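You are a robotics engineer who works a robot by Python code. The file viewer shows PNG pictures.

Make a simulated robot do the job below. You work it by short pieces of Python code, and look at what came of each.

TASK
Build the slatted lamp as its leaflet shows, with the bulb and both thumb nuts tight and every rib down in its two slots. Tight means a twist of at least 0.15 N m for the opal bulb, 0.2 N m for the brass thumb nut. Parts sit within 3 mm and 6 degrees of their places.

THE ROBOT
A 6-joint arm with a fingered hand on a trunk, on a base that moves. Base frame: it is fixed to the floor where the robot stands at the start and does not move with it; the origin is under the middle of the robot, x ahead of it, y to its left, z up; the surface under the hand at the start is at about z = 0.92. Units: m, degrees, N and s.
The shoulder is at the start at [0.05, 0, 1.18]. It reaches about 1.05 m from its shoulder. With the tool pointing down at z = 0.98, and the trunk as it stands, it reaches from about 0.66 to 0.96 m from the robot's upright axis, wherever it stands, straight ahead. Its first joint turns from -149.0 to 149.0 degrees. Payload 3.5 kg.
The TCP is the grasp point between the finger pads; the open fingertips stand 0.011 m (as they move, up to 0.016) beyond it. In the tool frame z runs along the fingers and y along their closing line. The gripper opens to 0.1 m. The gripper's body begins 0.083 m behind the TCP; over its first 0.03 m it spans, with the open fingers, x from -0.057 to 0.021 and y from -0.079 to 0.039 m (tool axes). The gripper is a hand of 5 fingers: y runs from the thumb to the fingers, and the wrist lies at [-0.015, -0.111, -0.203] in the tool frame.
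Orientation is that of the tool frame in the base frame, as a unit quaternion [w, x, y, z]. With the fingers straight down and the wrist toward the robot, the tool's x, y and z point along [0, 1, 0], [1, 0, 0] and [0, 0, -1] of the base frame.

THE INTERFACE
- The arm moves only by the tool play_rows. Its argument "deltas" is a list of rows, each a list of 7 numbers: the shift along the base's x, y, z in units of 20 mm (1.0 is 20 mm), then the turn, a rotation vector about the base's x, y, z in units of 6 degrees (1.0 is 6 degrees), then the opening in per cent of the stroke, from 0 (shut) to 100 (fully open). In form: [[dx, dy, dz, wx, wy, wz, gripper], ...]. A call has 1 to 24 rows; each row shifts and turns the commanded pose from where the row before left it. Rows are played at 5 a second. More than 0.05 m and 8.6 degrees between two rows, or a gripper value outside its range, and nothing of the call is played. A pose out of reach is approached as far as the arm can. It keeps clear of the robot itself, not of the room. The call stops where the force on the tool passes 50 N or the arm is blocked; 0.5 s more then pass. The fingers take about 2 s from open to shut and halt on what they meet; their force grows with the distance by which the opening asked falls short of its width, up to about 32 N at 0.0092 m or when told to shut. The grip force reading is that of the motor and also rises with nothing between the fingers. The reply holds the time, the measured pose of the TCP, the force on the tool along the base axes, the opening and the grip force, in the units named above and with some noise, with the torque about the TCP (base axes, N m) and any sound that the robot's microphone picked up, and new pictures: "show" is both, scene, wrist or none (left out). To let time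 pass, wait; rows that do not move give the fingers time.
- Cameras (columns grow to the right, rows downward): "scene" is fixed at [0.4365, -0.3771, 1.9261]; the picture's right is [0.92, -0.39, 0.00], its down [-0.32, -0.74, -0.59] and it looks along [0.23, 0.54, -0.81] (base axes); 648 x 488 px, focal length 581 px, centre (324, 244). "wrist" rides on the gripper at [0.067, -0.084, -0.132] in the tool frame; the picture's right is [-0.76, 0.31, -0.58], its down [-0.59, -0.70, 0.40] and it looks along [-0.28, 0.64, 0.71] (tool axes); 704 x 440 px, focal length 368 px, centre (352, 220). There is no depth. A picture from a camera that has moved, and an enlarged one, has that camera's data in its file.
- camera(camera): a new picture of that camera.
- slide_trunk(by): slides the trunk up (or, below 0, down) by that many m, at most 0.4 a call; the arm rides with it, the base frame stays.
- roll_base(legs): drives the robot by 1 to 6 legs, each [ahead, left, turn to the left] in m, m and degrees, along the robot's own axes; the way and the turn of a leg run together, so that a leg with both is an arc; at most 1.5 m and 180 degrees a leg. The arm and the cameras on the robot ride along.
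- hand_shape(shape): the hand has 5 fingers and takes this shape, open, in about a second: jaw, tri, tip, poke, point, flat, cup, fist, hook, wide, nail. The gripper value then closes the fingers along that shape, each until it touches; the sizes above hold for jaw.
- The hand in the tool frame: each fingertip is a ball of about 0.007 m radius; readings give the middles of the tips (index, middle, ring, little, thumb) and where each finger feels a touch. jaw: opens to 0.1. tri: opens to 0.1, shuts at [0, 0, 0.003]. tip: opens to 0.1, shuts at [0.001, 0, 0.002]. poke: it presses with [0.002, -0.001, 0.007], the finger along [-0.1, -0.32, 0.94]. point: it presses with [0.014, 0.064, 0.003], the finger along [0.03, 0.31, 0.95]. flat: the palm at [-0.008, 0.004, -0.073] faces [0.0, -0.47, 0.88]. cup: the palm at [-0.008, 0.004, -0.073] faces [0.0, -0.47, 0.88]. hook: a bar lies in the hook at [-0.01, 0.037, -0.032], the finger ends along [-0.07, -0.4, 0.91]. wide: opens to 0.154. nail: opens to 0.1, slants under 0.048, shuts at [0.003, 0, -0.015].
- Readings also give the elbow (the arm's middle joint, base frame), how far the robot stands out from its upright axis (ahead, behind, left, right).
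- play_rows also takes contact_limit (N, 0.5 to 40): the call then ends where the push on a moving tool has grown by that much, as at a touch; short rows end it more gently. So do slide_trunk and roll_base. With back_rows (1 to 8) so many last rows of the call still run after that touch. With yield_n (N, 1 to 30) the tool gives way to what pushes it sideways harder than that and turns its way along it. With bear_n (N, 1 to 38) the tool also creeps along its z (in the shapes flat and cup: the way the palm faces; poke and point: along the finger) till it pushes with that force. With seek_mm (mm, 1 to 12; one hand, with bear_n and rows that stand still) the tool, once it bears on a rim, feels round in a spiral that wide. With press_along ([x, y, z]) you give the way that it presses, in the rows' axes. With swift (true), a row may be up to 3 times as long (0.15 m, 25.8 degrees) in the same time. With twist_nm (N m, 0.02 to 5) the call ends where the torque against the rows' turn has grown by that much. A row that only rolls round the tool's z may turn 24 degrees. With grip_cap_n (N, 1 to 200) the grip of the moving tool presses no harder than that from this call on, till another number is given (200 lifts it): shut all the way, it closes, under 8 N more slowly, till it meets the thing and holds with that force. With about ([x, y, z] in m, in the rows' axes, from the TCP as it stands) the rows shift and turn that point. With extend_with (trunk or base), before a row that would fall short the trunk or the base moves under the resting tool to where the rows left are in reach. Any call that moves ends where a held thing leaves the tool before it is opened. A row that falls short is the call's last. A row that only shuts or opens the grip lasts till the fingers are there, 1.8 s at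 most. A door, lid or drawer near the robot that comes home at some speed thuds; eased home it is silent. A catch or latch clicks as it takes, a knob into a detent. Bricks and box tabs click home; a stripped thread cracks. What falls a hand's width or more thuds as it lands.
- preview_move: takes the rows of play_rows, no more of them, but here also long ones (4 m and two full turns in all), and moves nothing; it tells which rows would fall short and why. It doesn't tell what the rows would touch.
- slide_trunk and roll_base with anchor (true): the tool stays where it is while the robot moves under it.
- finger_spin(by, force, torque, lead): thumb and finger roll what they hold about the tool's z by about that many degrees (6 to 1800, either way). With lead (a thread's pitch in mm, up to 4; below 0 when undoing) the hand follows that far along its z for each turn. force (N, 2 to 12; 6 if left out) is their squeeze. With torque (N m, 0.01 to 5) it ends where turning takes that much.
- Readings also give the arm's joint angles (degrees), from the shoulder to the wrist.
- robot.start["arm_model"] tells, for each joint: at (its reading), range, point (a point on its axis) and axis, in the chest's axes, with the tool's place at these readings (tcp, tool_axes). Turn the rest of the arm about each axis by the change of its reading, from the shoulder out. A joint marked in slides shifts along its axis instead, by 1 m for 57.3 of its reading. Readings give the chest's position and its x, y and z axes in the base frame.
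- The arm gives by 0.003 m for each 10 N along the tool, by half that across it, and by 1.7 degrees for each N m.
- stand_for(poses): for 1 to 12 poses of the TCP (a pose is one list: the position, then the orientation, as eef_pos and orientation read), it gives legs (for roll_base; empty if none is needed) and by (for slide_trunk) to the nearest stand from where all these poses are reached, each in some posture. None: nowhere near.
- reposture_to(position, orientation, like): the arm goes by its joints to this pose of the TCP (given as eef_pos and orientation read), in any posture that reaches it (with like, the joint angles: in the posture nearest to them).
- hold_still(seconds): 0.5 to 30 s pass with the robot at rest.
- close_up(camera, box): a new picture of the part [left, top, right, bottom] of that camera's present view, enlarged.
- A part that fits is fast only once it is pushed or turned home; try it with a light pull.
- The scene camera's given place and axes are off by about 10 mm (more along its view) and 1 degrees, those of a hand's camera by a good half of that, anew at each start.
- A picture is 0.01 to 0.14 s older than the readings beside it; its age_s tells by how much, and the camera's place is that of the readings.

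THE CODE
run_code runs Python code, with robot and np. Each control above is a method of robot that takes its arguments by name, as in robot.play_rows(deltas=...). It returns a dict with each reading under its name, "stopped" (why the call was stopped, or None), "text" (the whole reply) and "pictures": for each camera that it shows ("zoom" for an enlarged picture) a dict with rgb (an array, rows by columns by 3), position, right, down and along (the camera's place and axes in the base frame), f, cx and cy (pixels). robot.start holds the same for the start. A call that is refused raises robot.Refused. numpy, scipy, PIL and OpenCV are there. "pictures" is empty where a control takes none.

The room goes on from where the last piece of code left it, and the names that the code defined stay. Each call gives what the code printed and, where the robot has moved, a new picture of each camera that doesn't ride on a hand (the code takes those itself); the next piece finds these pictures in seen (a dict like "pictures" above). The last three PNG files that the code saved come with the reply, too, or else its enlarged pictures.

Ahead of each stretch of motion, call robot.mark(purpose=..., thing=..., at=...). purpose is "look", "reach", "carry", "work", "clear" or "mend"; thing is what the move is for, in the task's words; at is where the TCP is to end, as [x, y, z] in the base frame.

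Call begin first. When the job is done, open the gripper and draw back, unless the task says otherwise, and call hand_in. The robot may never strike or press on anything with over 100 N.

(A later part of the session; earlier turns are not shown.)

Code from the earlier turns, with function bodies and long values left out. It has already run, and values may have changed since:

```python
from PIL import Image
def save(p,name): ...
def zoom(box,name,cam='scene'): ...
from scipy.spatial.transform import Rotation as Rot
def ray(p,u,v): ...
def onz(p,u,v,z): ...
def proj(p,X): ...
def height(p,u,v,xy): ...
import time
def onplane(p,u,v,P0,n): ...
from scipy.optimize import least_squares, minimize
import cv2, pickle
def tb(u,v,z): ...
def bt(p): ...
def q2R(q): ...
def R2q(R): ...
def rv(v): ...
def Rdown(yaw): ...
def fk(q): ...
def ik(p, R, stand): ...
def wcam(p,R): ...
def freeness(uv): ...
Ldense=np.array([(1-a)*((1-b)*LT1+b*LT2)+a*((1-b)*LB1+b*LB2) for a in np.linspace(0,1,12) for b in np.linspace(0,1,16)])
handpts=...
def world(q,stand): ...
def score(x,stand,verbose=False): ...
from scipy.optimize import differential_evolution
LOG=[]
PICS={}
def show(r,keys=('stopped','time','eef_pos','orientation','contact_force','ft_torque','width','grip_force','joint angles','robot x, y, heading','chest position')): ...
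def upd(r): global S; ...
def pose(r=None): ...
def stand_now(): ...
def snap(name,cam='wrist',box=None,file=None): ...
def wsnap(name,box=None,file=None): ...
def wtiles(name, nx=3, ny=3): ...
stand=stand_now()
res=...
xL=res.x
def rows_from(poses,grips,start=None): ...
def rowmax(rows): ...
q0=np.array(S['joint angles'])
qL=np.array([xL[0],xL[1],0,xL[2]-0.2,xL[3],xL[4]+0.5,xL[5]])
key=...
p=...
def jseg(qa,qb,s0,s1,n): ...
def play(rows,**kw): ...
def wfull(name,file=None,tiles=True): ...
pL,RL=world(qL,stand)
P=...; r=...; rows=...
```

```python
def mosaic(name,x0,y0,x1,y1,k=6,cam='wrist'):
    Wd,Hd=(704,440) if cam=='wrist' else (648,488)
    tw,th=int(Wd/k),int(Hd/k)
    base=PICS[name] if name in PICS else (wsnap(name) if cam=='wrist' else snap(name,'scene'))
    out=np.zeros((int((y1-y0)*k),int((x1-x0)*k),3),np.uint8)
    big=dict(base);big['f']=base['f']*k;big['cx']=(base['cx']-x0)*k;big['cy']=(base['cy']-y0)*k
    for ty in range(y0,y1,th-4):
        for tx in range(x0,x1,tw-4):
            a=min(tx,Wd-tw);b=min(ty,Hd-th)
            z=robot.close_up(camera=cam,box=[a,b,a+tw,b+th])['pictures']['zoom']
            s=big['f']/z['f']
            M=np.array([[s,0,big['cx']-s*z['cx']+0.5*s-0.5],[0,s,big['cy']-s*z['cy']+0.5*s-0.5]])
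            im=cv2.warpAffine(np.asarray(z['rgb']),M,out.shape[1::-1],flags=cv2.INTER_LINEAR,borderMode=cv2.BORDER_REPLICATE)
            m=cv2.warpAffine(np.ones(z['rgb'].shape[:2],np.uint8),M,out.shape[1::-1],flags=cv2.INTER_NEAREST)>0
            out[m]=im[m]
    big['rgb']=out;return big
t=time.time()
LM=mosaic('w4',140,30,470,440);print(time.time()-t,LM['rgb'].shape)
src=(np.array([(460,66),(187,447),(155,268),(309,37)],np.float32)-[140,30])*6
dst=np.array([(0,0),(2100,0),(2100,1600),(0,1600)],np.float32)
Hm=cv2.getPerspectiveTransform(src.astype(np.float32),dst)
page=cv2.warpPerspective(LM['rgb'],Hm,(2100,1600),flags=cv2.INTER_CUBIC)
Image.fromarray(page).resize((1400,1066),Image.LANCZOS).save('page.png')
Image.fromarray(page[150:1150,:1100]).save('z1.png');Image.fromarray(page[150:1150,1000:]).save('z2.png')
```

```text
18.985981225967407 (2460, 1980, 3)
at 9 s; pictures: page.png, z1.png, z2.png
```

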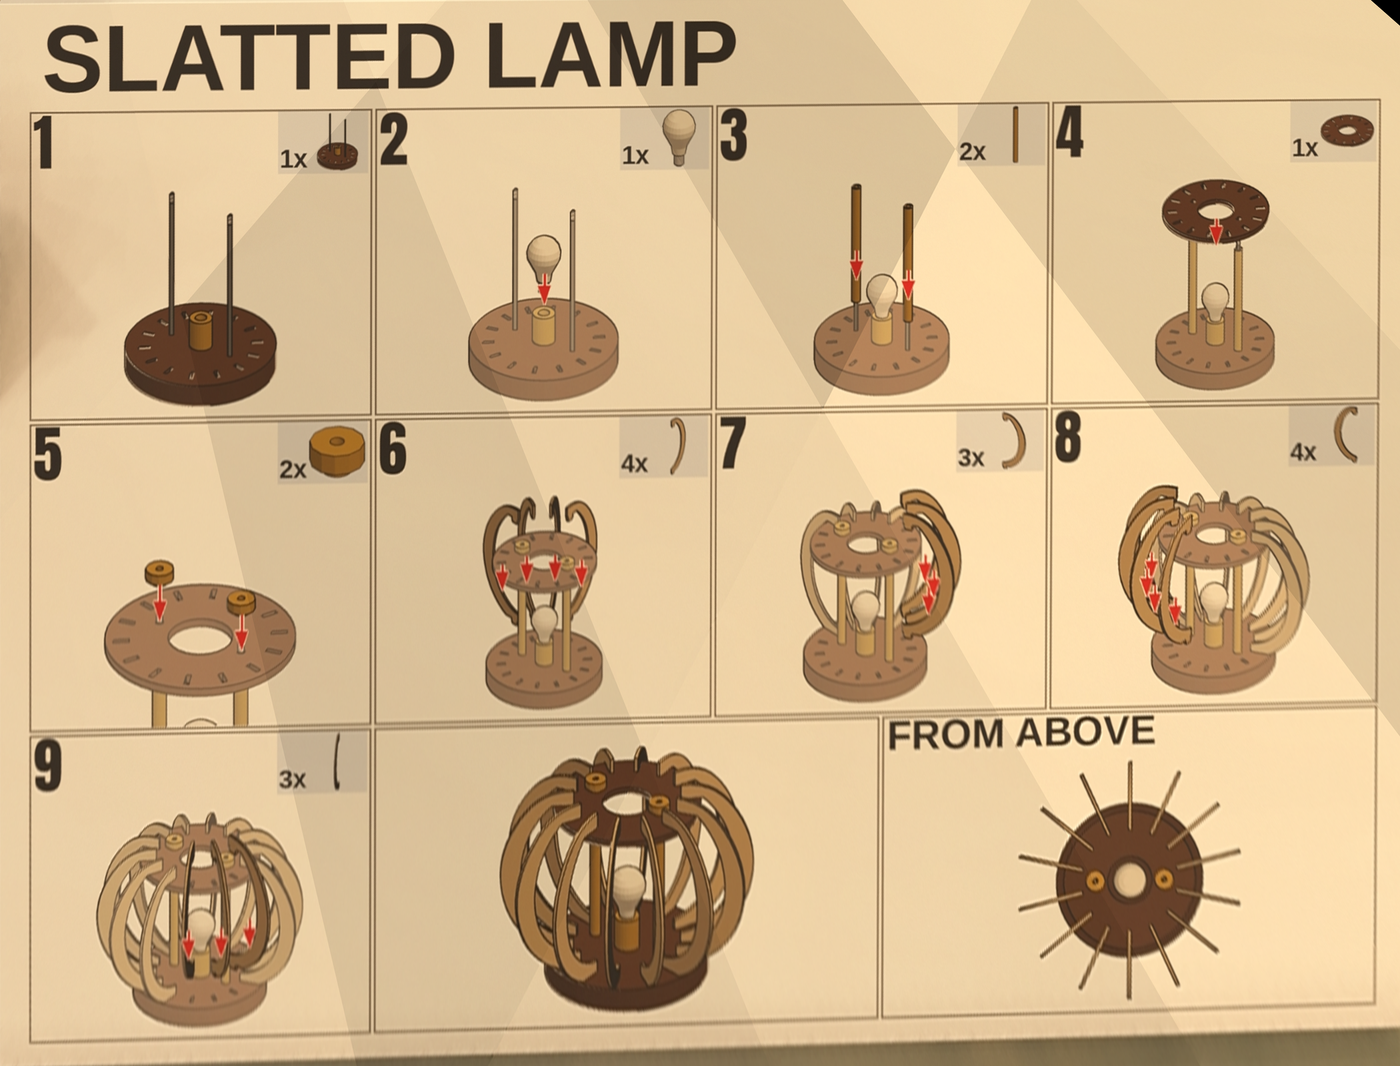

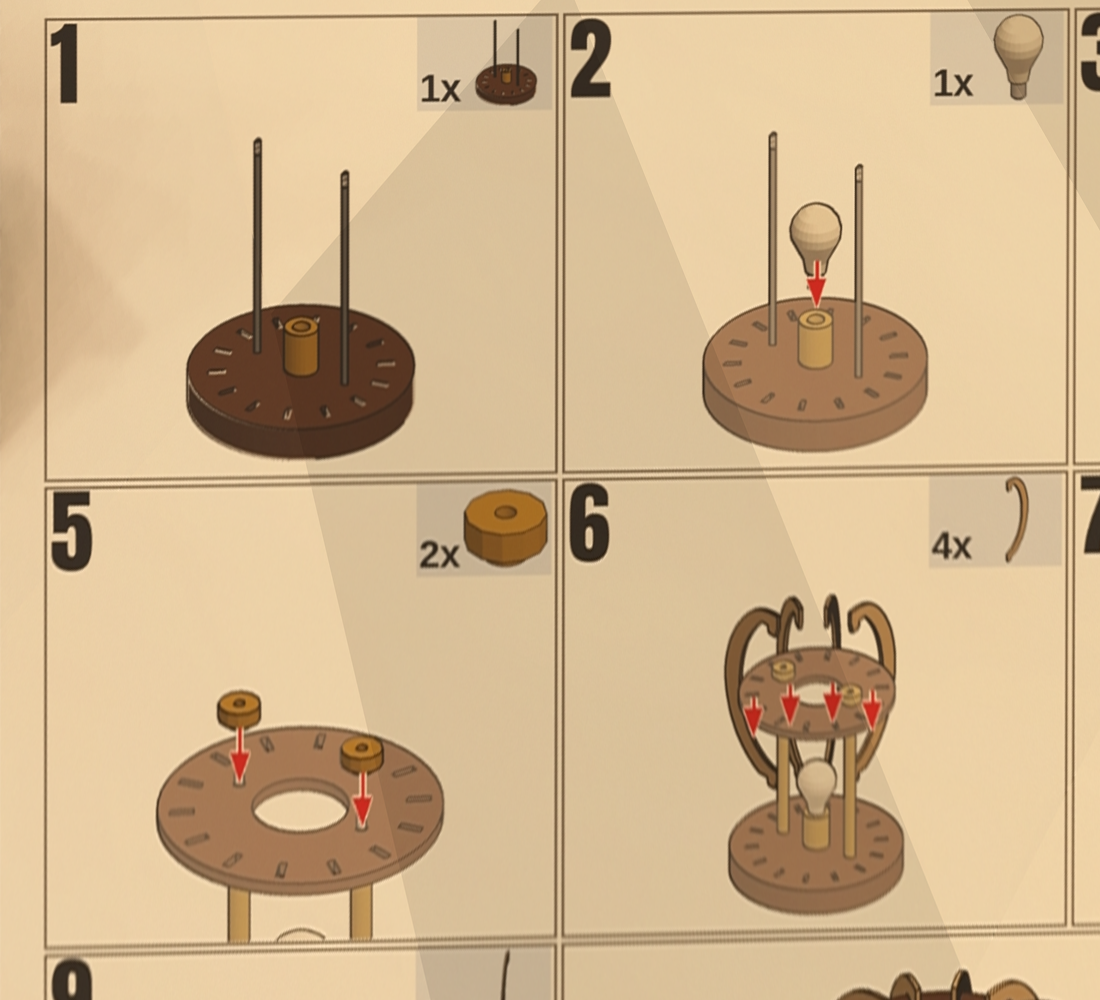

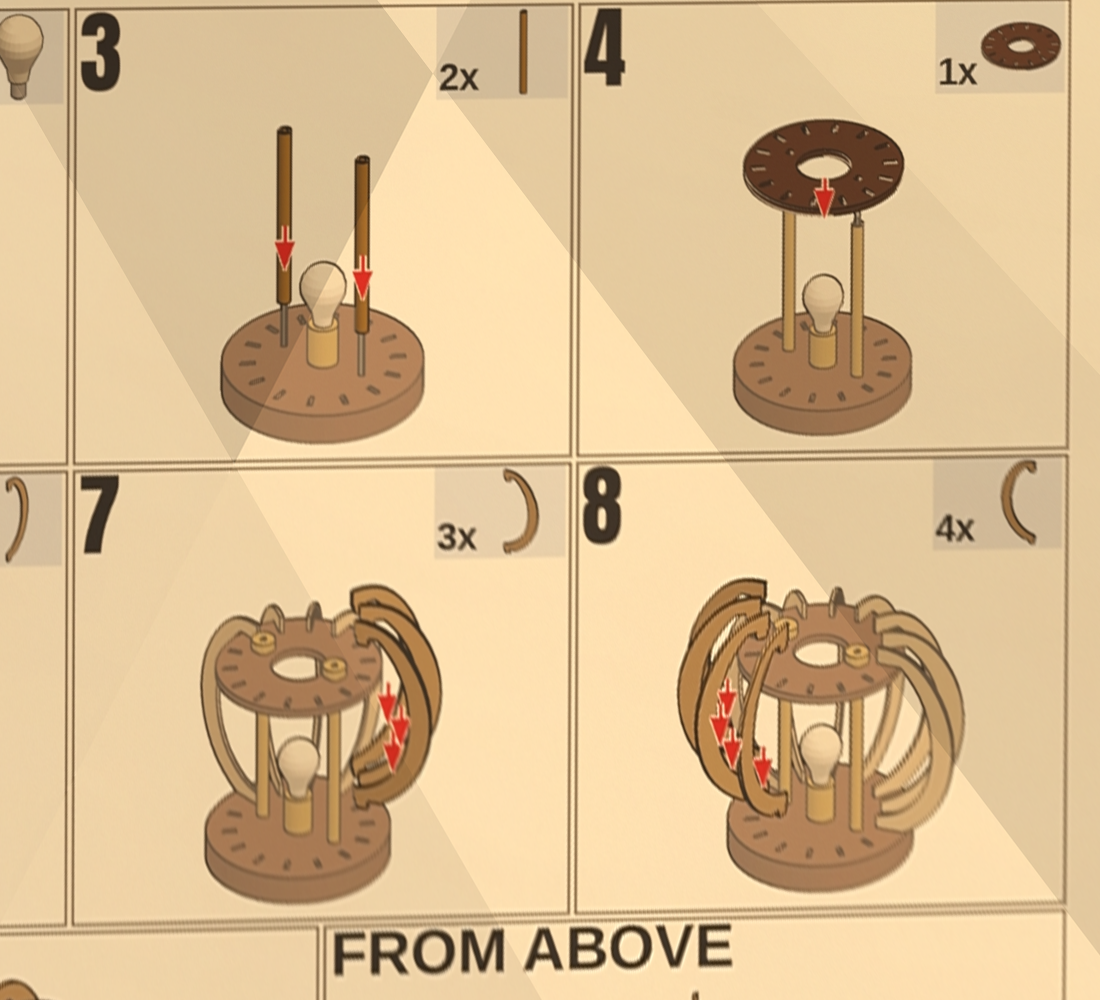

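```python
SM=mosaic('s4',130,100,580,470,cam='scene');PICS['SM0']=SM
WM4=mosaic('w4',370,0,704,150);PICS['WM4']=WM4
WM4b=mosaic('w4',365,200,470,325);PICS['WM4b']=WM4b
Image.fromarray(page[1050:,:]).resize((1600,419)).save('z1.png')
Image.fromarray(WM4['rgb']).resize((1503,675),Image.LANCZOS).save('z2.png')
Image.fromarray(SM['rgb'][1050:2100,1000:2050]).save('z3.png')
for i in range(3):
    r=robot.camera(camera='wrist');p=r['pictures']['wrist'];print(p['position'],p['along'],[k for k in r.keys()])
```

```text
[0.8738 0.4854 1.4984] [-0.2207  0.0522 -0.974 ] ['stopped', 'text', 'taken', 'pictures']
[0.8738 0.4854 1.4984] [-0.2207  0.0522 -0.974 ] ['stopped', 'text', 'taken', 'pictures']
[0.8738 0.4854 1.4984] [-0.2207  0.0522 -0.974 ] ['stopped', 'text', 'taken', 'pictures']
at 9 s; pictures: z1.png, z2.png, z3.png
```

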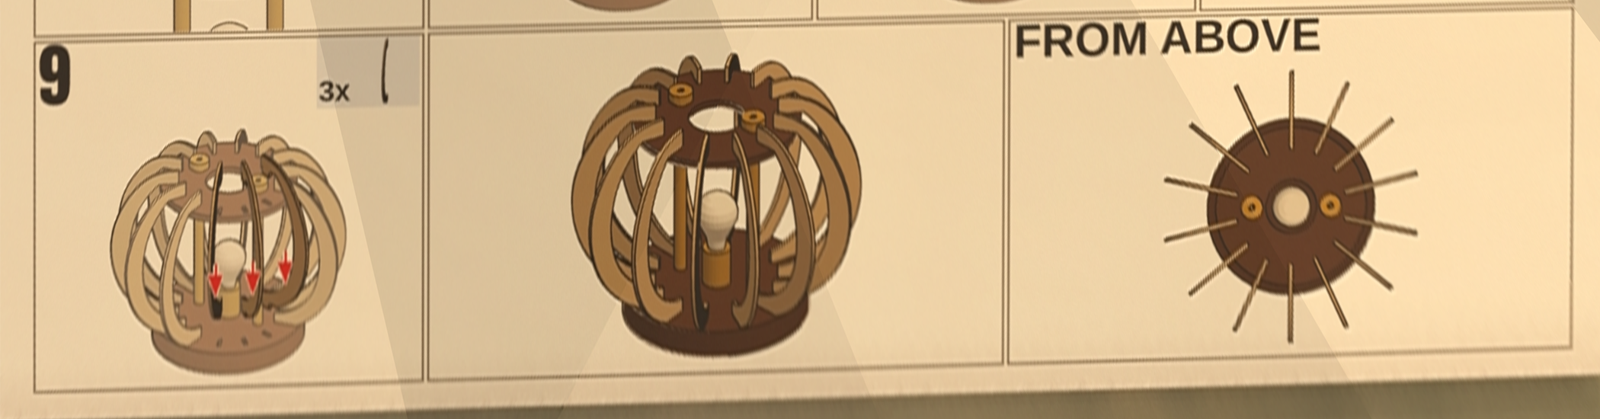

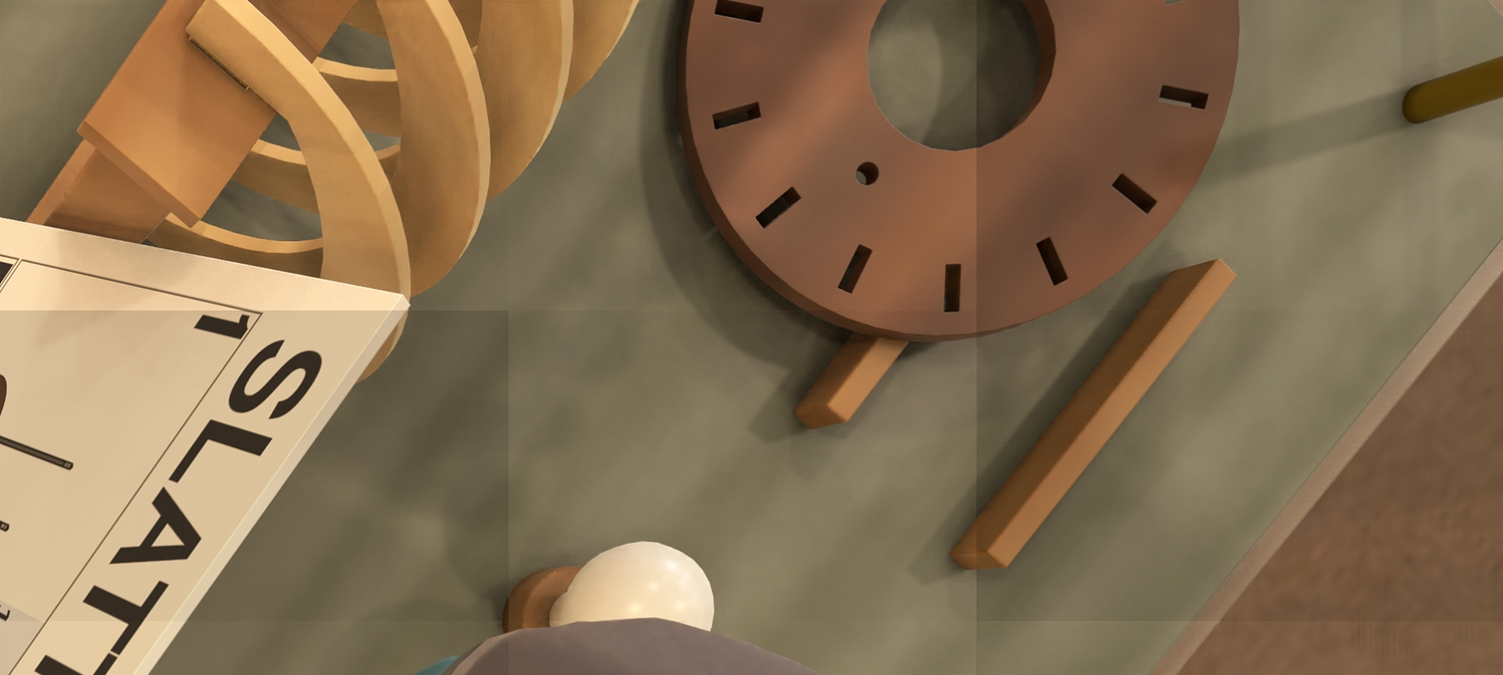

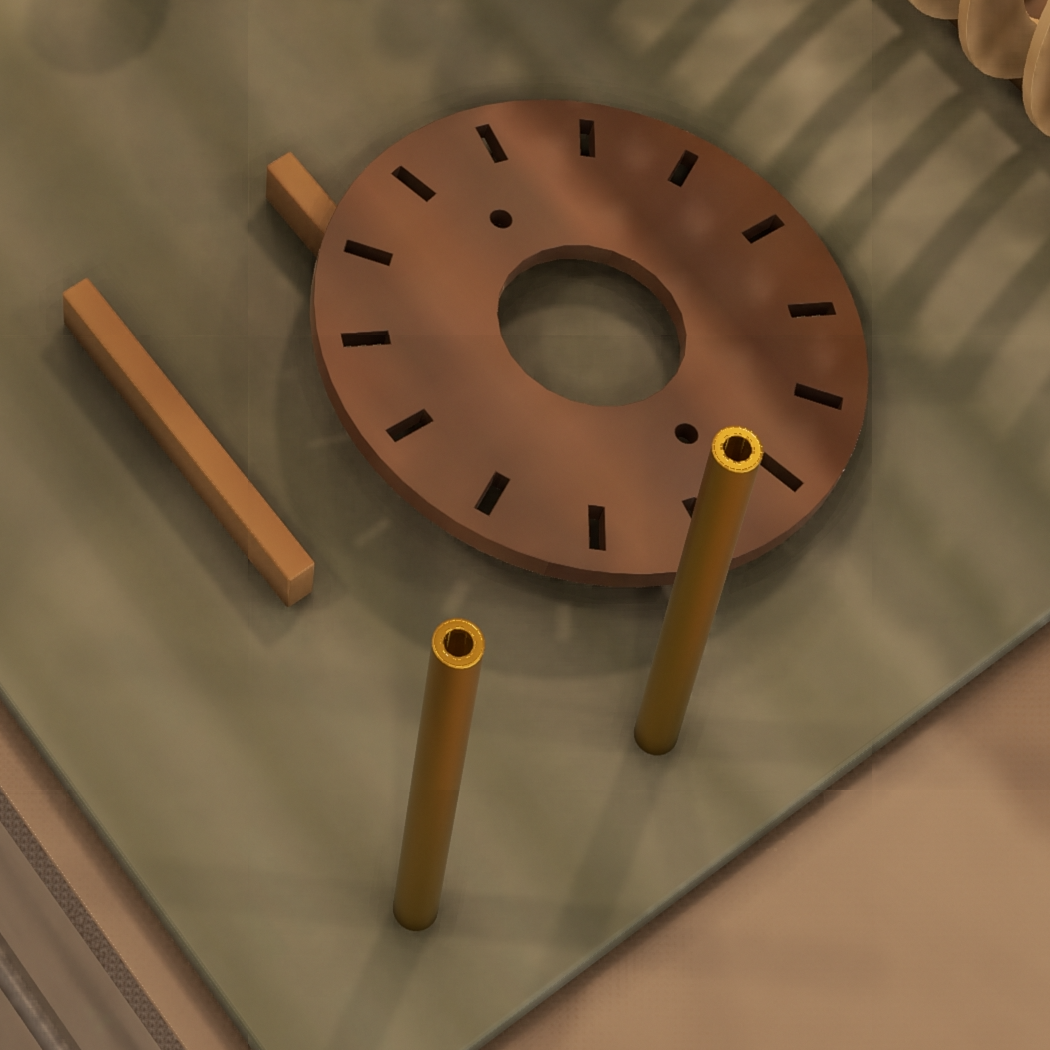

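```python
def stitch(name,k=3):
    base=PICS[name];out=np.zeros((440*k,704*k,3),np.uint8);big=dict(base);big['f']=base['f']*k;big['cx']=base['cx']*k;big['cy']=base['cy']*k
    for n,z in PICS.items():
        if n.startswith(name+'_t'):
            s=big['f']/z['f'];M=np.array([[s,0,big['cx']-s*z['cx']+0.5*s-0.5],[0,s,big['cy']-s*z['cy']+0.5*s-0.5]])
            im=cv2.warpAffine(np.asarray(z['rgb']),M,out.shape[1::-1],flags=cv2.INTER_LINEAR,borderMode=cv2.BORDER_REPLICATE)
            m=cv2.warpAffine(np.ones(z['rgb'].shape[:2],np.uint8),M,out.shape[1::-1],flags=cv2.INTER_NEAREST)>0
            out[m]=im[m]
    big['rgb']=out;PICS[name+'M']=big;return big
def crop(p,x0,y0,x1,y1,k=1):
    q=dict(p);im=np.asarray(p['rgb'])[y0:y1,x0:x1]
    if k!=1: im=cv2.resize(im,None,fx=k,fy=k,interpolation=cv2.INTER_CUBIC)
    q['rgb']=im;q['f']=p['f']*k;q['cx']=(p['cx']-x0)*k;q['cy']=(p['cy']-y0)*k;return q
for n in ('w2','w3','w4'): stitch(n)
save(crop(PICS['w2M'],0,480,1400,1320),'z1.png')
save(crop(PICS['w3M'],800,50,2112,900),'z2.png')
save(crop(SM,1400,100,2700,1500),'z3.png')
print([(z['f'],z['cx'],z['cy']) for n,z in PICS.items() if n.startswith('w2_t')])
```

```text
[(1103.0, 1053.6, 658.5), (1103.0, 352.0, 658.5), (1103.0, -349.6, 658.5), (1103.9, 1054.5, 220.0), (1108.6, 352.0, 220.0), (1103.9, -350.5, 220.0), (1103.0, 1053.6, -218.5), (1103.0, 352.0, -218.5), (1103.0, -349.6, -218.5)]
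at 9 s; pictures: z1.png, z2.png, z3.png
```

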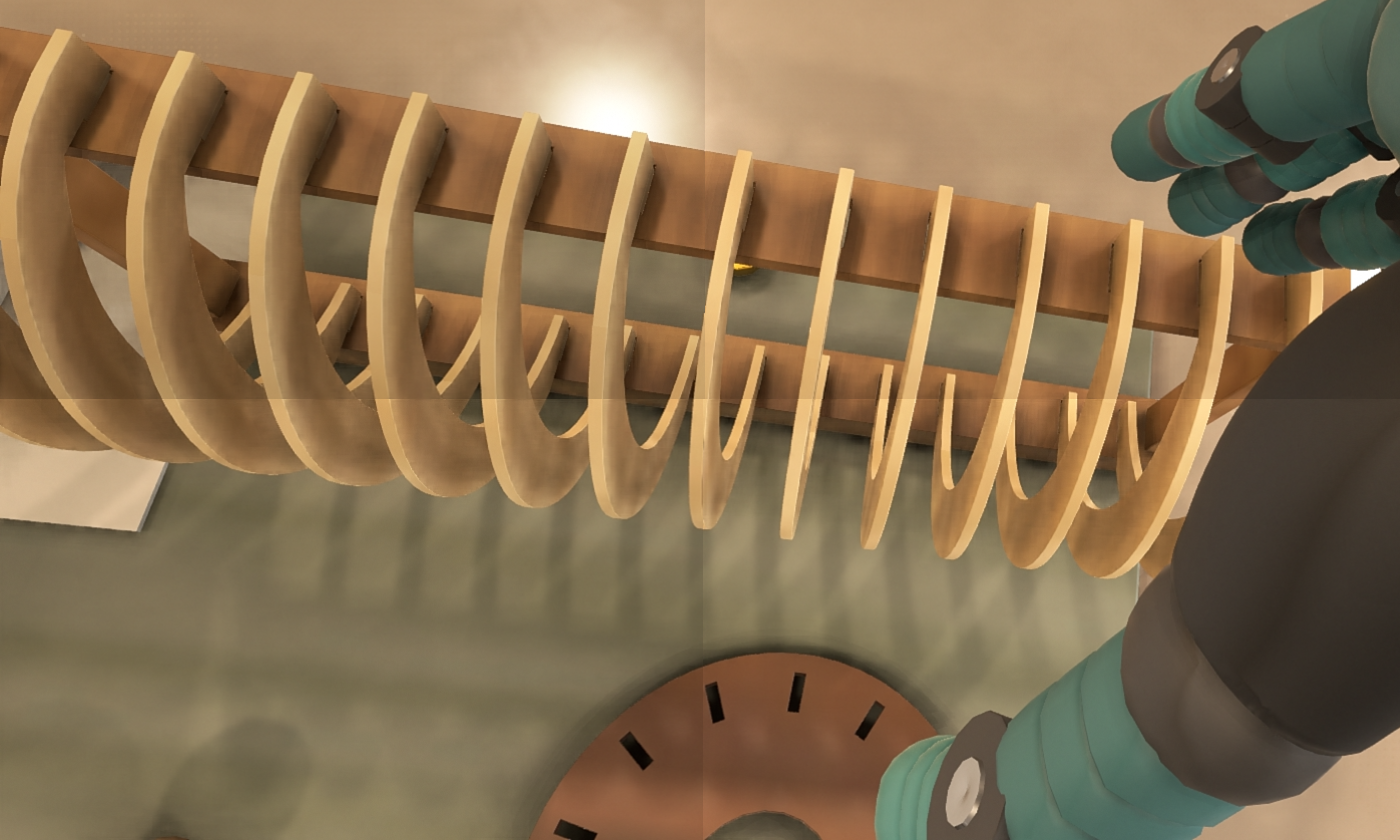

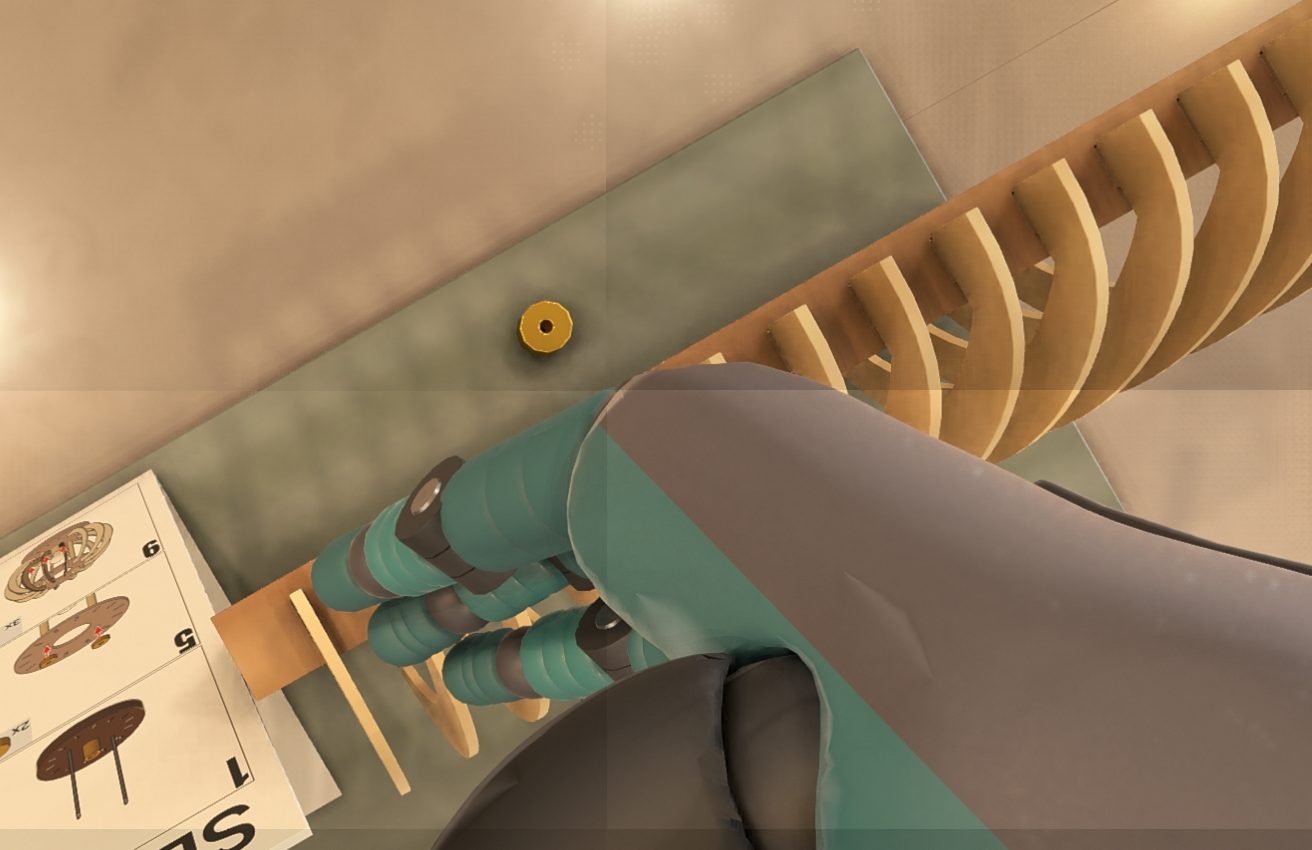

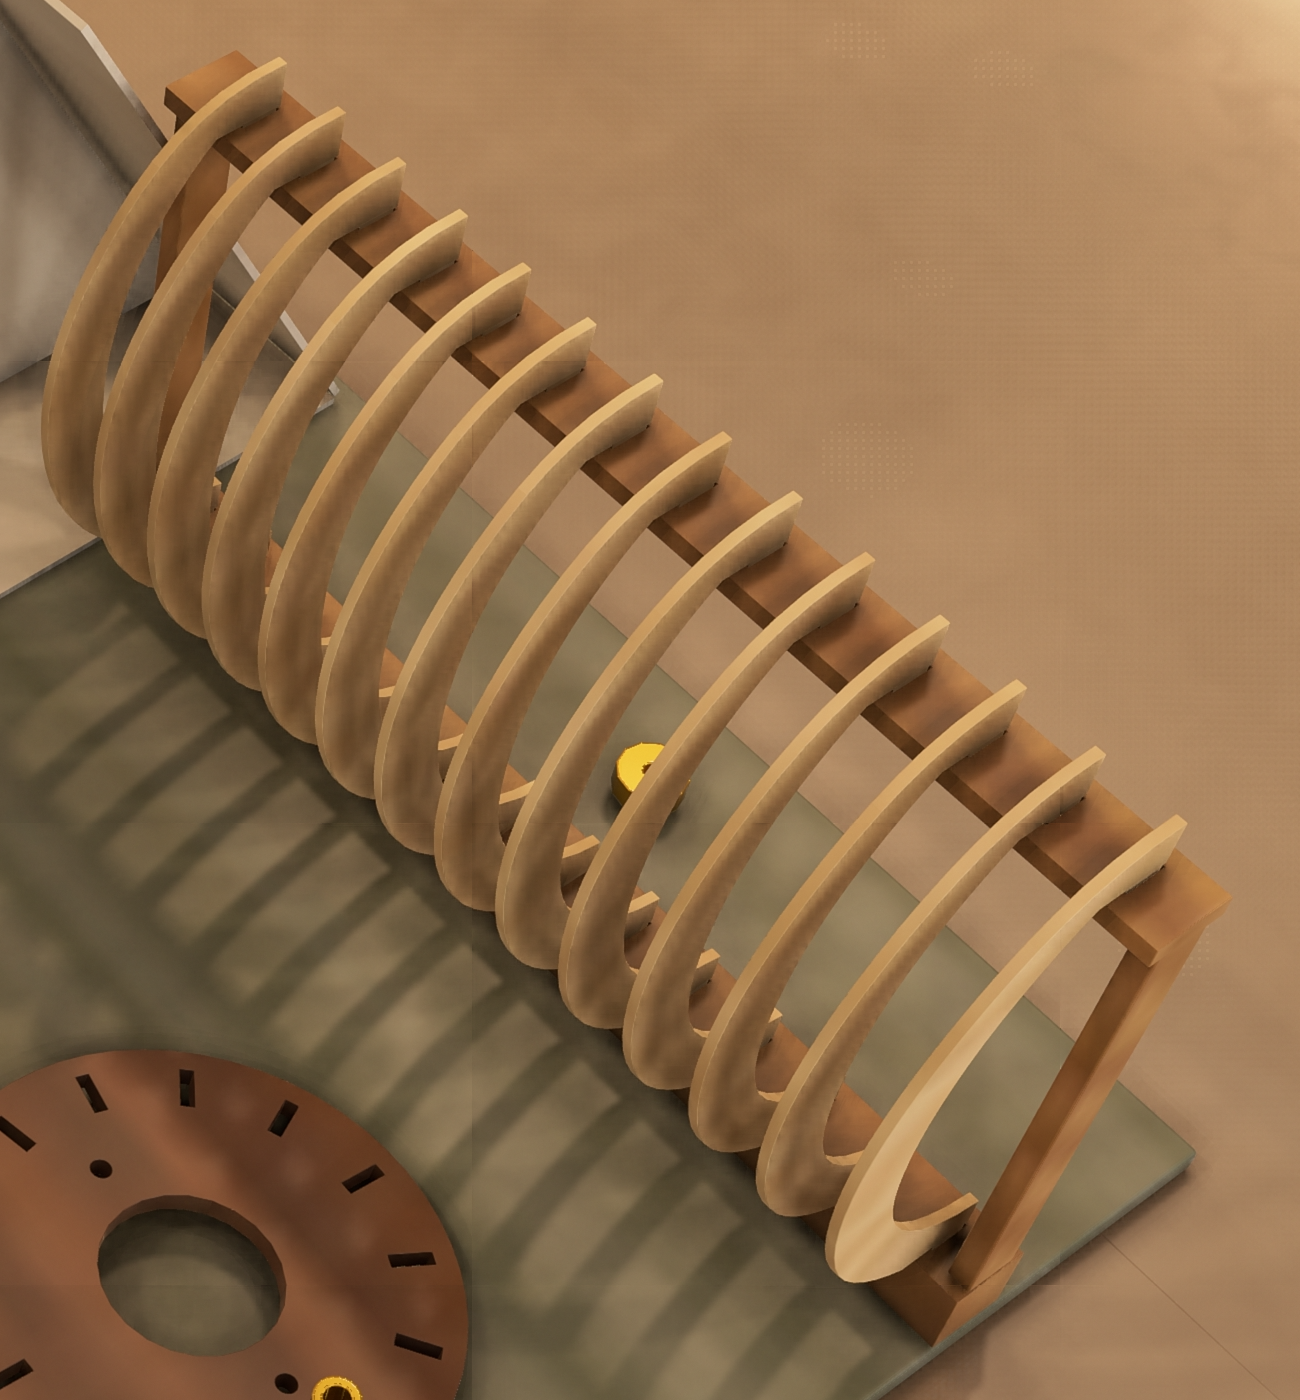

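```python
CAL=dict(wrist=np.zeros(6),scene=np.zeros(6))
def cor(p,cal=None):
    c=(cal or CAL)[p['cam']];M=np.stack([p['right'],p['down'],p['along']],1)
    u_,s_,vt=np.linalg.svd(M);M=u_@vt
    M2=M@rv(c[3:]);q=dict(p);q['position']=np.array(p['position'])+M@c[:3]/1000
    q['right'],q['down'],q['along']=M2.T;q['cam']='done';return q
CAL['done']=np.zeros(6)
OBS=[]
def ob(p,name,u,v,s=1): OBS.append((p,name,u/s,v/s))
c1=crop(SM,1400,100,2700,1500);c2=crop(PICS['w2M'],0,480,1400,1320);c3=crop(PICS['w3M'],800,50,2112,900);c4=crop(SM,1000,1050,2050,2100)
for i,uv in enumerate([(282,60.5),(341,110),(402,161),(463,213),(526,266),(592,321),(658,377),(727,435),(798,495),(870,556),(945,619),(1022,684),(1101,750),(1182,819)]): ob(c1,f'rib{i+1}',*uv)
for n,uv in dict(rLF=(237,51),rLN=(165,90),rRF=(1231,897),rRN=(1156,950),matC=(1194,1154),nut2=(650,768)).items(): ob(c1,n,*uv)
for i,uv in enumerate([(64,30),(186,52),(305,73),(420,93),(532,113),(640,132),(745,151),(847,169),(946,186),(1043,204),(1137,221),(1228,237)]): ob(c2,f'rib{i+2}',*uv)
for n,uv in dict(rib1=(296,592),rLF=(212,619),rLN=(257,702),nut2=(546,326),matC=(859,48)).items(): ob(c3,n,*uv)
for n,uv in dict(rib14=(468,118),rib13=(409,71),rib12=(349,22),rRF=(493,166),rRN=(462,205)).items(): ob(PICS['w1a'],n,*uv)
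for n,uv in dict(rib14=(623,272),rib13=(564,225),rib12=(502,176),rib11=(439,125),rib10=(371,70),rib9=(299,13)).items(): ob(PICS['w1b'],n,*uv)
for i,uv in zip([0,1,2,3,4,5,8,9,10,11,12,13],[(492,143),(587,138),(683,168),(763,229),(812,309),(819,396),(597,527),(492,493),(410,425),(366,339),(368,252),(413,183)]): ob(c4,f'r{i}',*uv)
ob(c4,'h0',501,219);ob(c4,'h1',686,433)
for n,uv in dict(r3=(48,72),r4=(96,115),r5=(111,171),r6=(91,232),r7=(32,292),h1=(9,234)).items(): ob(PICS['w1c'],n,*uv)
for n,uv in dict(r0=(778,207),r1=(737,116),r2=(739,11),r13=(855,269),r12=(953,288),r11=(1052,261),r10=(1135,193),r9=(1184,97),h0=(867,174),rLF=(78,130),rLN=(202,217)).items(): ob(WM4,n,*uv,0.75)
def tri(obs,cal=None):
    A=np.zeros((3,3));b=np.zeros(3)
    for p,u,v in obs:
        o,d=ray(cor(p,cal),u,v);M=np.eye(3)-np.outer(d,d);A+=M;b+=M@o
    return np.linalg.solve(A,b)
def names(): 
    from collections import Counter
    c=Counter(o[1] for o in OBS);return [n for n in c if len({tuple(o[0]['position']) for o in OBS if o[1]==n})>1]
def BA(verbose=True):
    N=names();X0=np.array([tri([(p,u,v) for p,m,u,v in OBS if m==n]) for n in N]);idx={n:i for i,n in enumerate(N)}
    groups={}
    for p,n,u,v in OBS:
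        if n in idx: groups.setdefault(id(p),(p,[],[]));groups[id(p)][1].append(idx[n]);groups[id(p)][2].append((u,v))
    def res(x):
        cal=dict(wrist=x[:6],scene=x[6:12]);X=x[12:].reshape(-1,3)/1000;out=[]
        for p,ii,uv in groups.values(): out.append((proj(cor(p,cal),X[ii])-np.array(uv)).ravel()/1.0)
        out.append(x[:3]/4);out.append(x[3:6]/0.4);out.append(x[6:9]/10);out.append(x[9:12]/0.8)
        return np.concatenate(out)
    s=least_squares(res,np.r_[CAL['wrist'],CAL['scene'],X0.ravel()*1000],loss='soft_l1',f_scale=1.5)
    CAL['wrist']=s.x[:6];CAL['scene']=s.x[6:12]
    cov=np.linalg.inv(s.jac.T@s.jac)
    if verbose: print('rms',np.sqrt(np.mean(s.fun[:-12]**2)),'max',abs(s.fun[:-12]).max(),'\nwrist',s.x[:6],'\nscene',s.x[6:12],'\nsd',np.sqrt(np.diag(cov))[:15])
    return {n:s.x[12+3*i:15+3*i]/1000 for n,i in idx.items()}
PT=BA()
for n in ['rib6','rib7','rib8','rib9','rib10','rib11','rib12','rib13']: print(n,proj(cor(c3),PT[n]))
for n in ['r0','r1','r2','r3','r4','r5']: print(n,proj(cor(c2),PT[n]))
```

```text
rms 0.7436785698691342 max 6.232111783339178 
wrist [-2.89   -5.0119 -2.8169 -0.3606 -0.9356 -0.0036] 
scene [ 3.1842  1.7804  9.6319  0.9475 -0.6148 -0.3508] 
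sd [1.5521 1.2633 3.3107 0.2004 0.1883 0.2314 4.1982 5.1433 3.3595 0.3001 0.2174 0.2391 1.1378 1.0163 3.6414]
rib6 [723.5171 354.7376]
rib7 [808.5202 306.685 ]
rib8 [894.7153 258.0641]
rib9 [980.0313 209.2535]
rib10 [1065.8926  159.6828]
rib11 [1154.7012  110.012 ]
rib12 [1243.4098   60.1933]
rib13 [1331.6445    9.7053]
r0 [573.9613 824.2735]
r1 [634.1279 743.8949]
r2 [711.9019 696.1409]
r3 [800.4709 699.8875]
r4 [874.0694 727.8791]
r5 [928.7813 791.7408]
at 9 s; pictures: none, as the robot has not moved
```

```python
for n,uv in dict(rib6=(718,355),rib7=(801,307),rib8=(886,258),rib9=(972,210),rib10=(1058,161),rib11=(1146,112),rib12=(1235,62)).items(): ob(c3,n,*uv)
for n,uv in dict(r0=(576,830),r1=(636,751),r2=(715,702),r3=(797,692),r4=(870,720)).items(): ob(c2,n,*uv)
PT=BA()
def report():
    g={}
    for p,n,u,v in OBS:
        if n in PT: g.setdefault((tuple(p['position']),p['f']),[]).append((n,(proj(cor(p),PT[n])-(u,v)).round(1).tolist()))
    for k,v in g.items(): print(k,v)
report()
for n in PT: print(n,bt(PT[n]))
save(crop(SM,200,0,1100,900),'z1.png');save(crop(PICS['w3M'],700,1000,1300,1320,2),'z2.png');save(WM4b,'z3.png')
```

```text
rms 0.8107880724101032 max 8.215006429255254 
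wrist [-5.2576 -5.6654 -3.4666 -0.3688 -0.613   0.1793] 
scene [-0.7691 -2.3529  9.5708  0.778  -0.4094 -0.2586] 
sd [0.9673 0.8972 3.1172 0.1196 0.0575 0.2187 2.7918 2.951  2.3049 0.1783 0.116  0.2281 0.9632 0.7955 3.5918]
((np.float64(0.4365), np.float64(-0.3771), np.float64(1.9261)), 3488.3999999999996) [('rib1', [-0.3, -0.0]), ('rib2', [0.1, 0.2]), ('rib3', [-0.2, -0.2]), ('rib4', [0.2, 0.2]), ('rib5', [0.6, 0.3]), ('rib6', [0.2, -0.1]), ('rib7', [0.5, 0.2]), ('rib8', [0.3, 0.2]), ('rib9', [-0.5, -0.3]), ('rib10', [0.1, -0.4]), ('rib11', [-0.2, 0.2]), ('rib12', [-0.5, -0.3]), ('rib13', [-0.6, 0.2]), ('rib14', [-0.0, 0.1]), ('rLF', [-3.5, -0.0]), ('rLN', [1.9, -1.2]), ('rRF', [-0.1, 0.4]), ('rRN', [0.2, -0.4]), ('matC', [-0.0, 0.0]), ('nut2', [0.2, -0.0]), ('r0', [0.4, -0.1]), ('r1', [-0.7, 0.2]), ('r2', [-0.8, 0.5]), ('r3', [-0.1, 0.1]), ('r4', [0.0, 0.2]), ('r5', [-0.1, -0.0]), ('r9', [0.0, -0.0]), ('r10', [0.1, 0.0]), ('r11', [0.4, 0.0]), ('r12', [0.4, 0.0]), ('r13', [0.5, 0.0]), ('h0', [-0.3, 0.0]), ('h1', [0.2, 0.1])]
((np.float64(0.8392), np.float64(0.0801), np.float64(1.4508)), 1105.5) [('rib2', [-0.1, -0.1]), ('rib3', [0.2, 0.0]), ('rib4', [-0.2, 0.0]), ('rib5', [-0.5, 0.1]), ('rib6', [-0.1, 0.3]), ('rib7', [-0.5, 0.1]), ('rib8', [-0.1, -0.4]), ('rib9', [-0.3, -0.2]), ('rib10', [-0.2, -0.1]), ('rib11', [-0.0, -0.4]), ('rib12', [0.2, -0.7]), ('rib13', [0.5, -0.6]), ('r0', [-0.2, 1.1]), ('r1', [-0.1, -0.6]), ('r2', [-0.8, -0.2]), ('r3', [-0.0, 0.1]), ('r4', [0.2, 0.0])]
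((np.float64(0.906), np.float64(0.3417), np.float64(1.4939)), 1105.5) [('rib1', [0.1, -0.3]), ('rLF', [0.9, 0.4]), ('rLN', [8.2, -2.8]), ('nut2', [-0.1, 0.4]), ('matC', [0.0, -0.0]), ('rib6', [-0.1, -0.1]), ('rib7', [0.0, 0.0]), ('rib8', [0.1, 0.5]), ('rib9', [0.2, 0.1]), ('rib10', [0.1, -0.0]), ('rib11', [0.2, -0.2]), ('rib12', [0.1, 0.2])]
((np.float64(0.7526), np.float64(-0.0798), np.float64(1.405)), 810.7) [('rib14', [0.5, -0.1]), ('rib13', [0.5, 0.1]), ('rib12', [-0.3, 0.4]), ('rRF', [0.2, -0.6]), ('rRN', [-0.3, 0.7]), ('rib14', [-0.5, -0.1]), ('rib13', [-0.5, 0.1]), ('rib12', [0.7, 0.4]), ('rib11', [-0.4, 0.2]), ('rib10', [-0.1, 0.6]), ('rib9', [0.7, 0.5])]
((np.float64(0.7526), np.float64(-0.0798), np.float64(1.405)), 704.9) [('r3', [0.1, -0.3]), ('r4', [-0.3, -0.5]), ('r5', [0.1, 0.0]), ('h1', [-0.3, -0.1])]
((np.float64(0.8738), np.float64(0.4854), np.float64(1.4984)), 2211.0) [('r0', [-0.4, -0.2]), ('r1', [0.1, -0.2]), ('r2', [-0.1, -0.8]), ('r13', [0.1, 0.4]), ('r12', [0.1, 0.3]), ('r11', [0.1, 0.3]), ('r10', [0.0, 0.1]), ('r9', [0.0, 0.0]), ('h0', [-0.1, -0.2]), ('rLF', [-0.6, -0.6]), ('rLN', [0.0, 2.1])]
rib1 [0.9662 0.1433 1.1683]
rib2 [0.967  0.1153 1.1679]
rib3 [0.9668 0.0866 1.1686]
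rib4 [0.9673 0.0588 1.1682]
rib5 [0.9675 0.0307 1.1683]
rib6 [0.9674 0.0021 1.169 ]
rib7 [ 0.9679 -0.0257  1.1686]
rib8 [ 0.9684 -0.0537  1.1683]
rib9 [ 0.9686 -0.0817  1.1683]
rib10 [ 0.9691 -0.1098  1.1681]
rib11 [ 0.9692 -0.1381  1.168 ]
rib12 [ 0.9694 -0.1662  1.1682]
rib13 [ 0.9697 -0.1943  1.1682]
rib14 [ 0.969  -0.2229  1.1694]
rLF [0.9713 0.1704 1.1501]
rLN [0.9414 0.168  1.1511]
rRF [ 0.974  -0.2426  1.152 ]
rRN [ 0.9467 -0.2419  1.1495]
matC [ 1.0712 -0.2414  0.9214]
nut2 [ 1.0227 -0.0302  0.9401]
r0 [ 0.7783 -0.0246  0.945 ]
r1 [ 0.8067 -0.0388  0.9402]
r2 [ 0.8267 -0.0644  0.9367]
r3 [ 0.8336 -0.0966  0.936 ]
r4 [ 0.8264 -0.1284  0.9377]
r5 [ 0.8051 -0.1546  0.9435]
r9 [ 0.6964 -0.127   0.9579]
r10 [ 0.6895 -0.0954  0.9592]
r11 [ 0.6968 -0.0637  0.9579]
r12 [ 0.7169 -0.0383  0.9551]
r13 [ 0.7459 -0.0243  0.9503]
h0 [ 0.7618 -0.0496  0.9473]
h1 [ 0.7608 -0.1424  0.949 ]
at 9 s; pictures: z1.png, z2.png, z3.png
```

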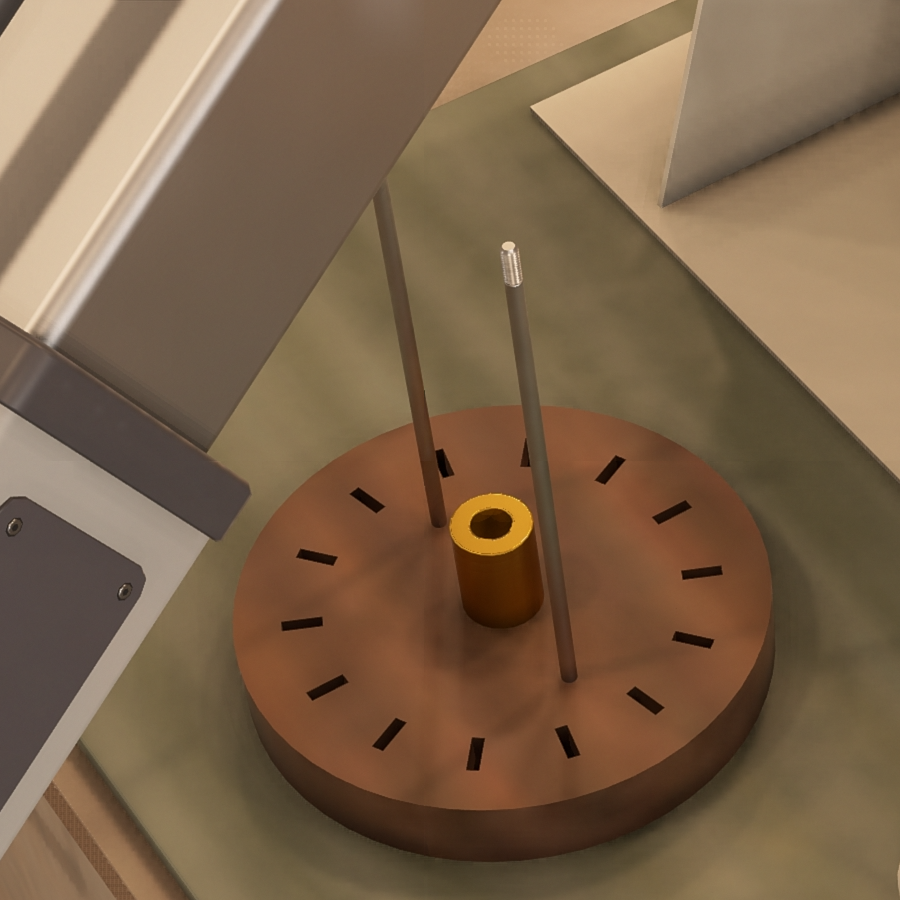

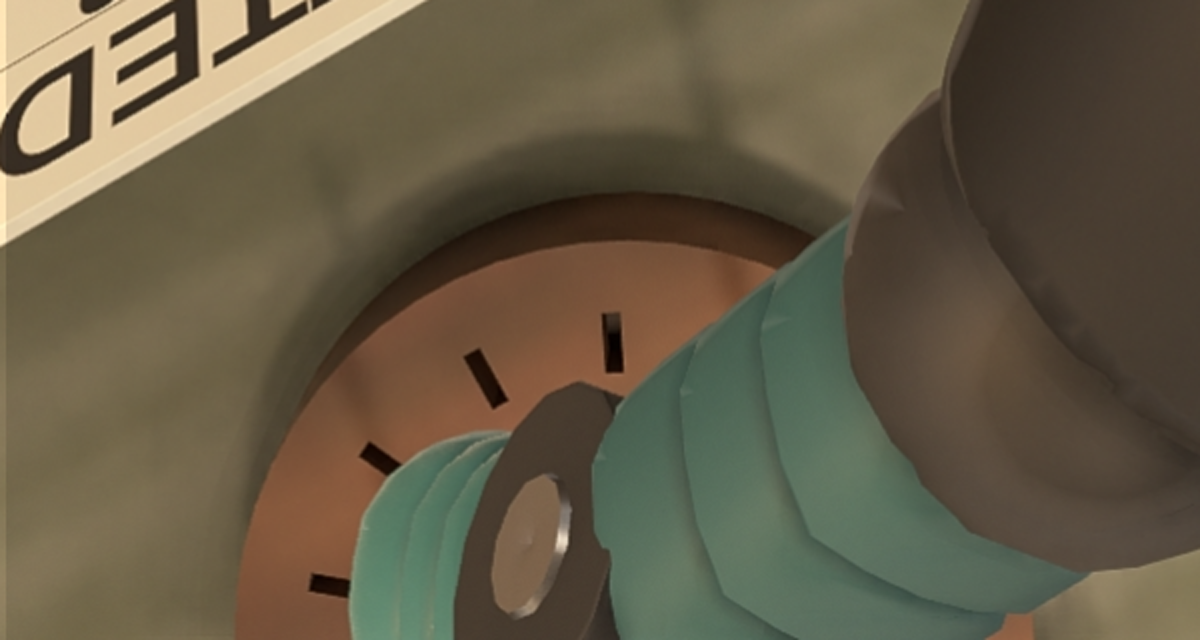

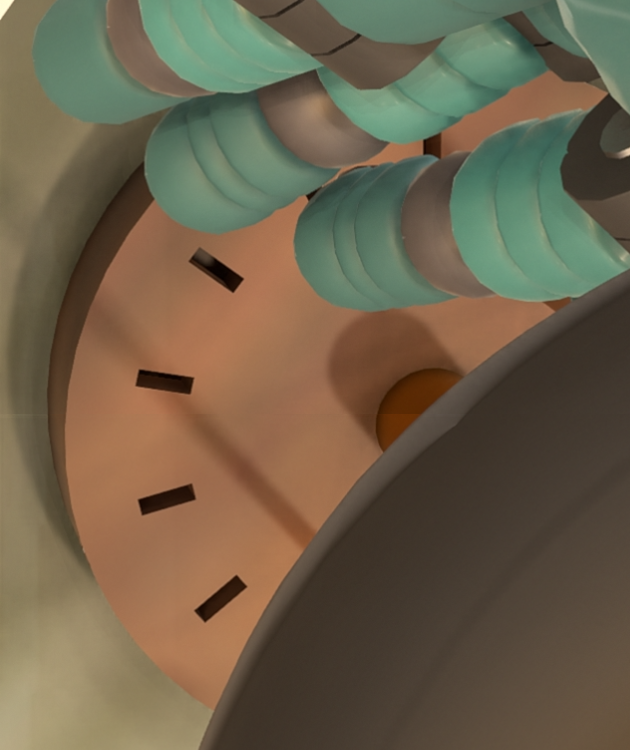

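```python
OBS[:]=[o for o in OBS if not (o[1]=='rLN' and o[0] is c3) and not (o[1]=='rLF' and o[0] is c1)]
c5=crop(SM,200,0,1100,900);c6=crop(PICS['w3M'],700,1000,1300,1320,2)
bs={0:(672,512),1:(610,469),4:(367,500),5:(316,557),6:(302,624),7:(327,687),8:(389,735),9:(476,754),10:(567,742),11:(645,700),12:(693,640),13:(702,572)}
for k,uv in bs.items(): ob(c5,f'b{k}',*uv)
def fitbase(z):
    P=np.array([bt(onz(cor(c5),*uv,z)) for uv in bs.values()]);ks=np.array(list(bs))
    f=lambda x:(np.stack([x[0]+x[2]*np.cos(np.radians(x[3]+ks*360/14)),x[1]+x[2]*np.sin(np.radians(x[3]+ks*360/14))],1)-P[:,:2]).ravel()
    s=least_squares(f,[0.69,0.32,0.07,0]);return s.x,abs(s.fun).max()
x,e=fitbase(0.95);print(x,e)
for k in range(-2,5):
    a=np.radians(x[3]+k*360/14);X=tb(x[0]+x[2]*np.cos(a),x[1]+x[2]*np.sin(a),0.95);print(k,proj(cor(c6),X),proj(cor(WM4b),X))
```

```text
[0.6966 0.3421 0.0739 0.477 ] 0.00026961668288294494
-2 [725.3573 345.5075] [400.6704 159.3223]
-1 [595.3605 322.2966] [280.8362 193.8475]
0 [469.6159 357.3064] [185.1301 275.5685]
1 [372.9431 443.2609] [133.5988 386.6868]
2 [324.1702 562.9843] [135.8697 503.4889]
3 [332.645  692.9138] [189.7458 602.3586]
4 [396.6166 807.6535] [283.0063 664.7597]
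at 9 s; pictures: none, as the robot has not moved
```

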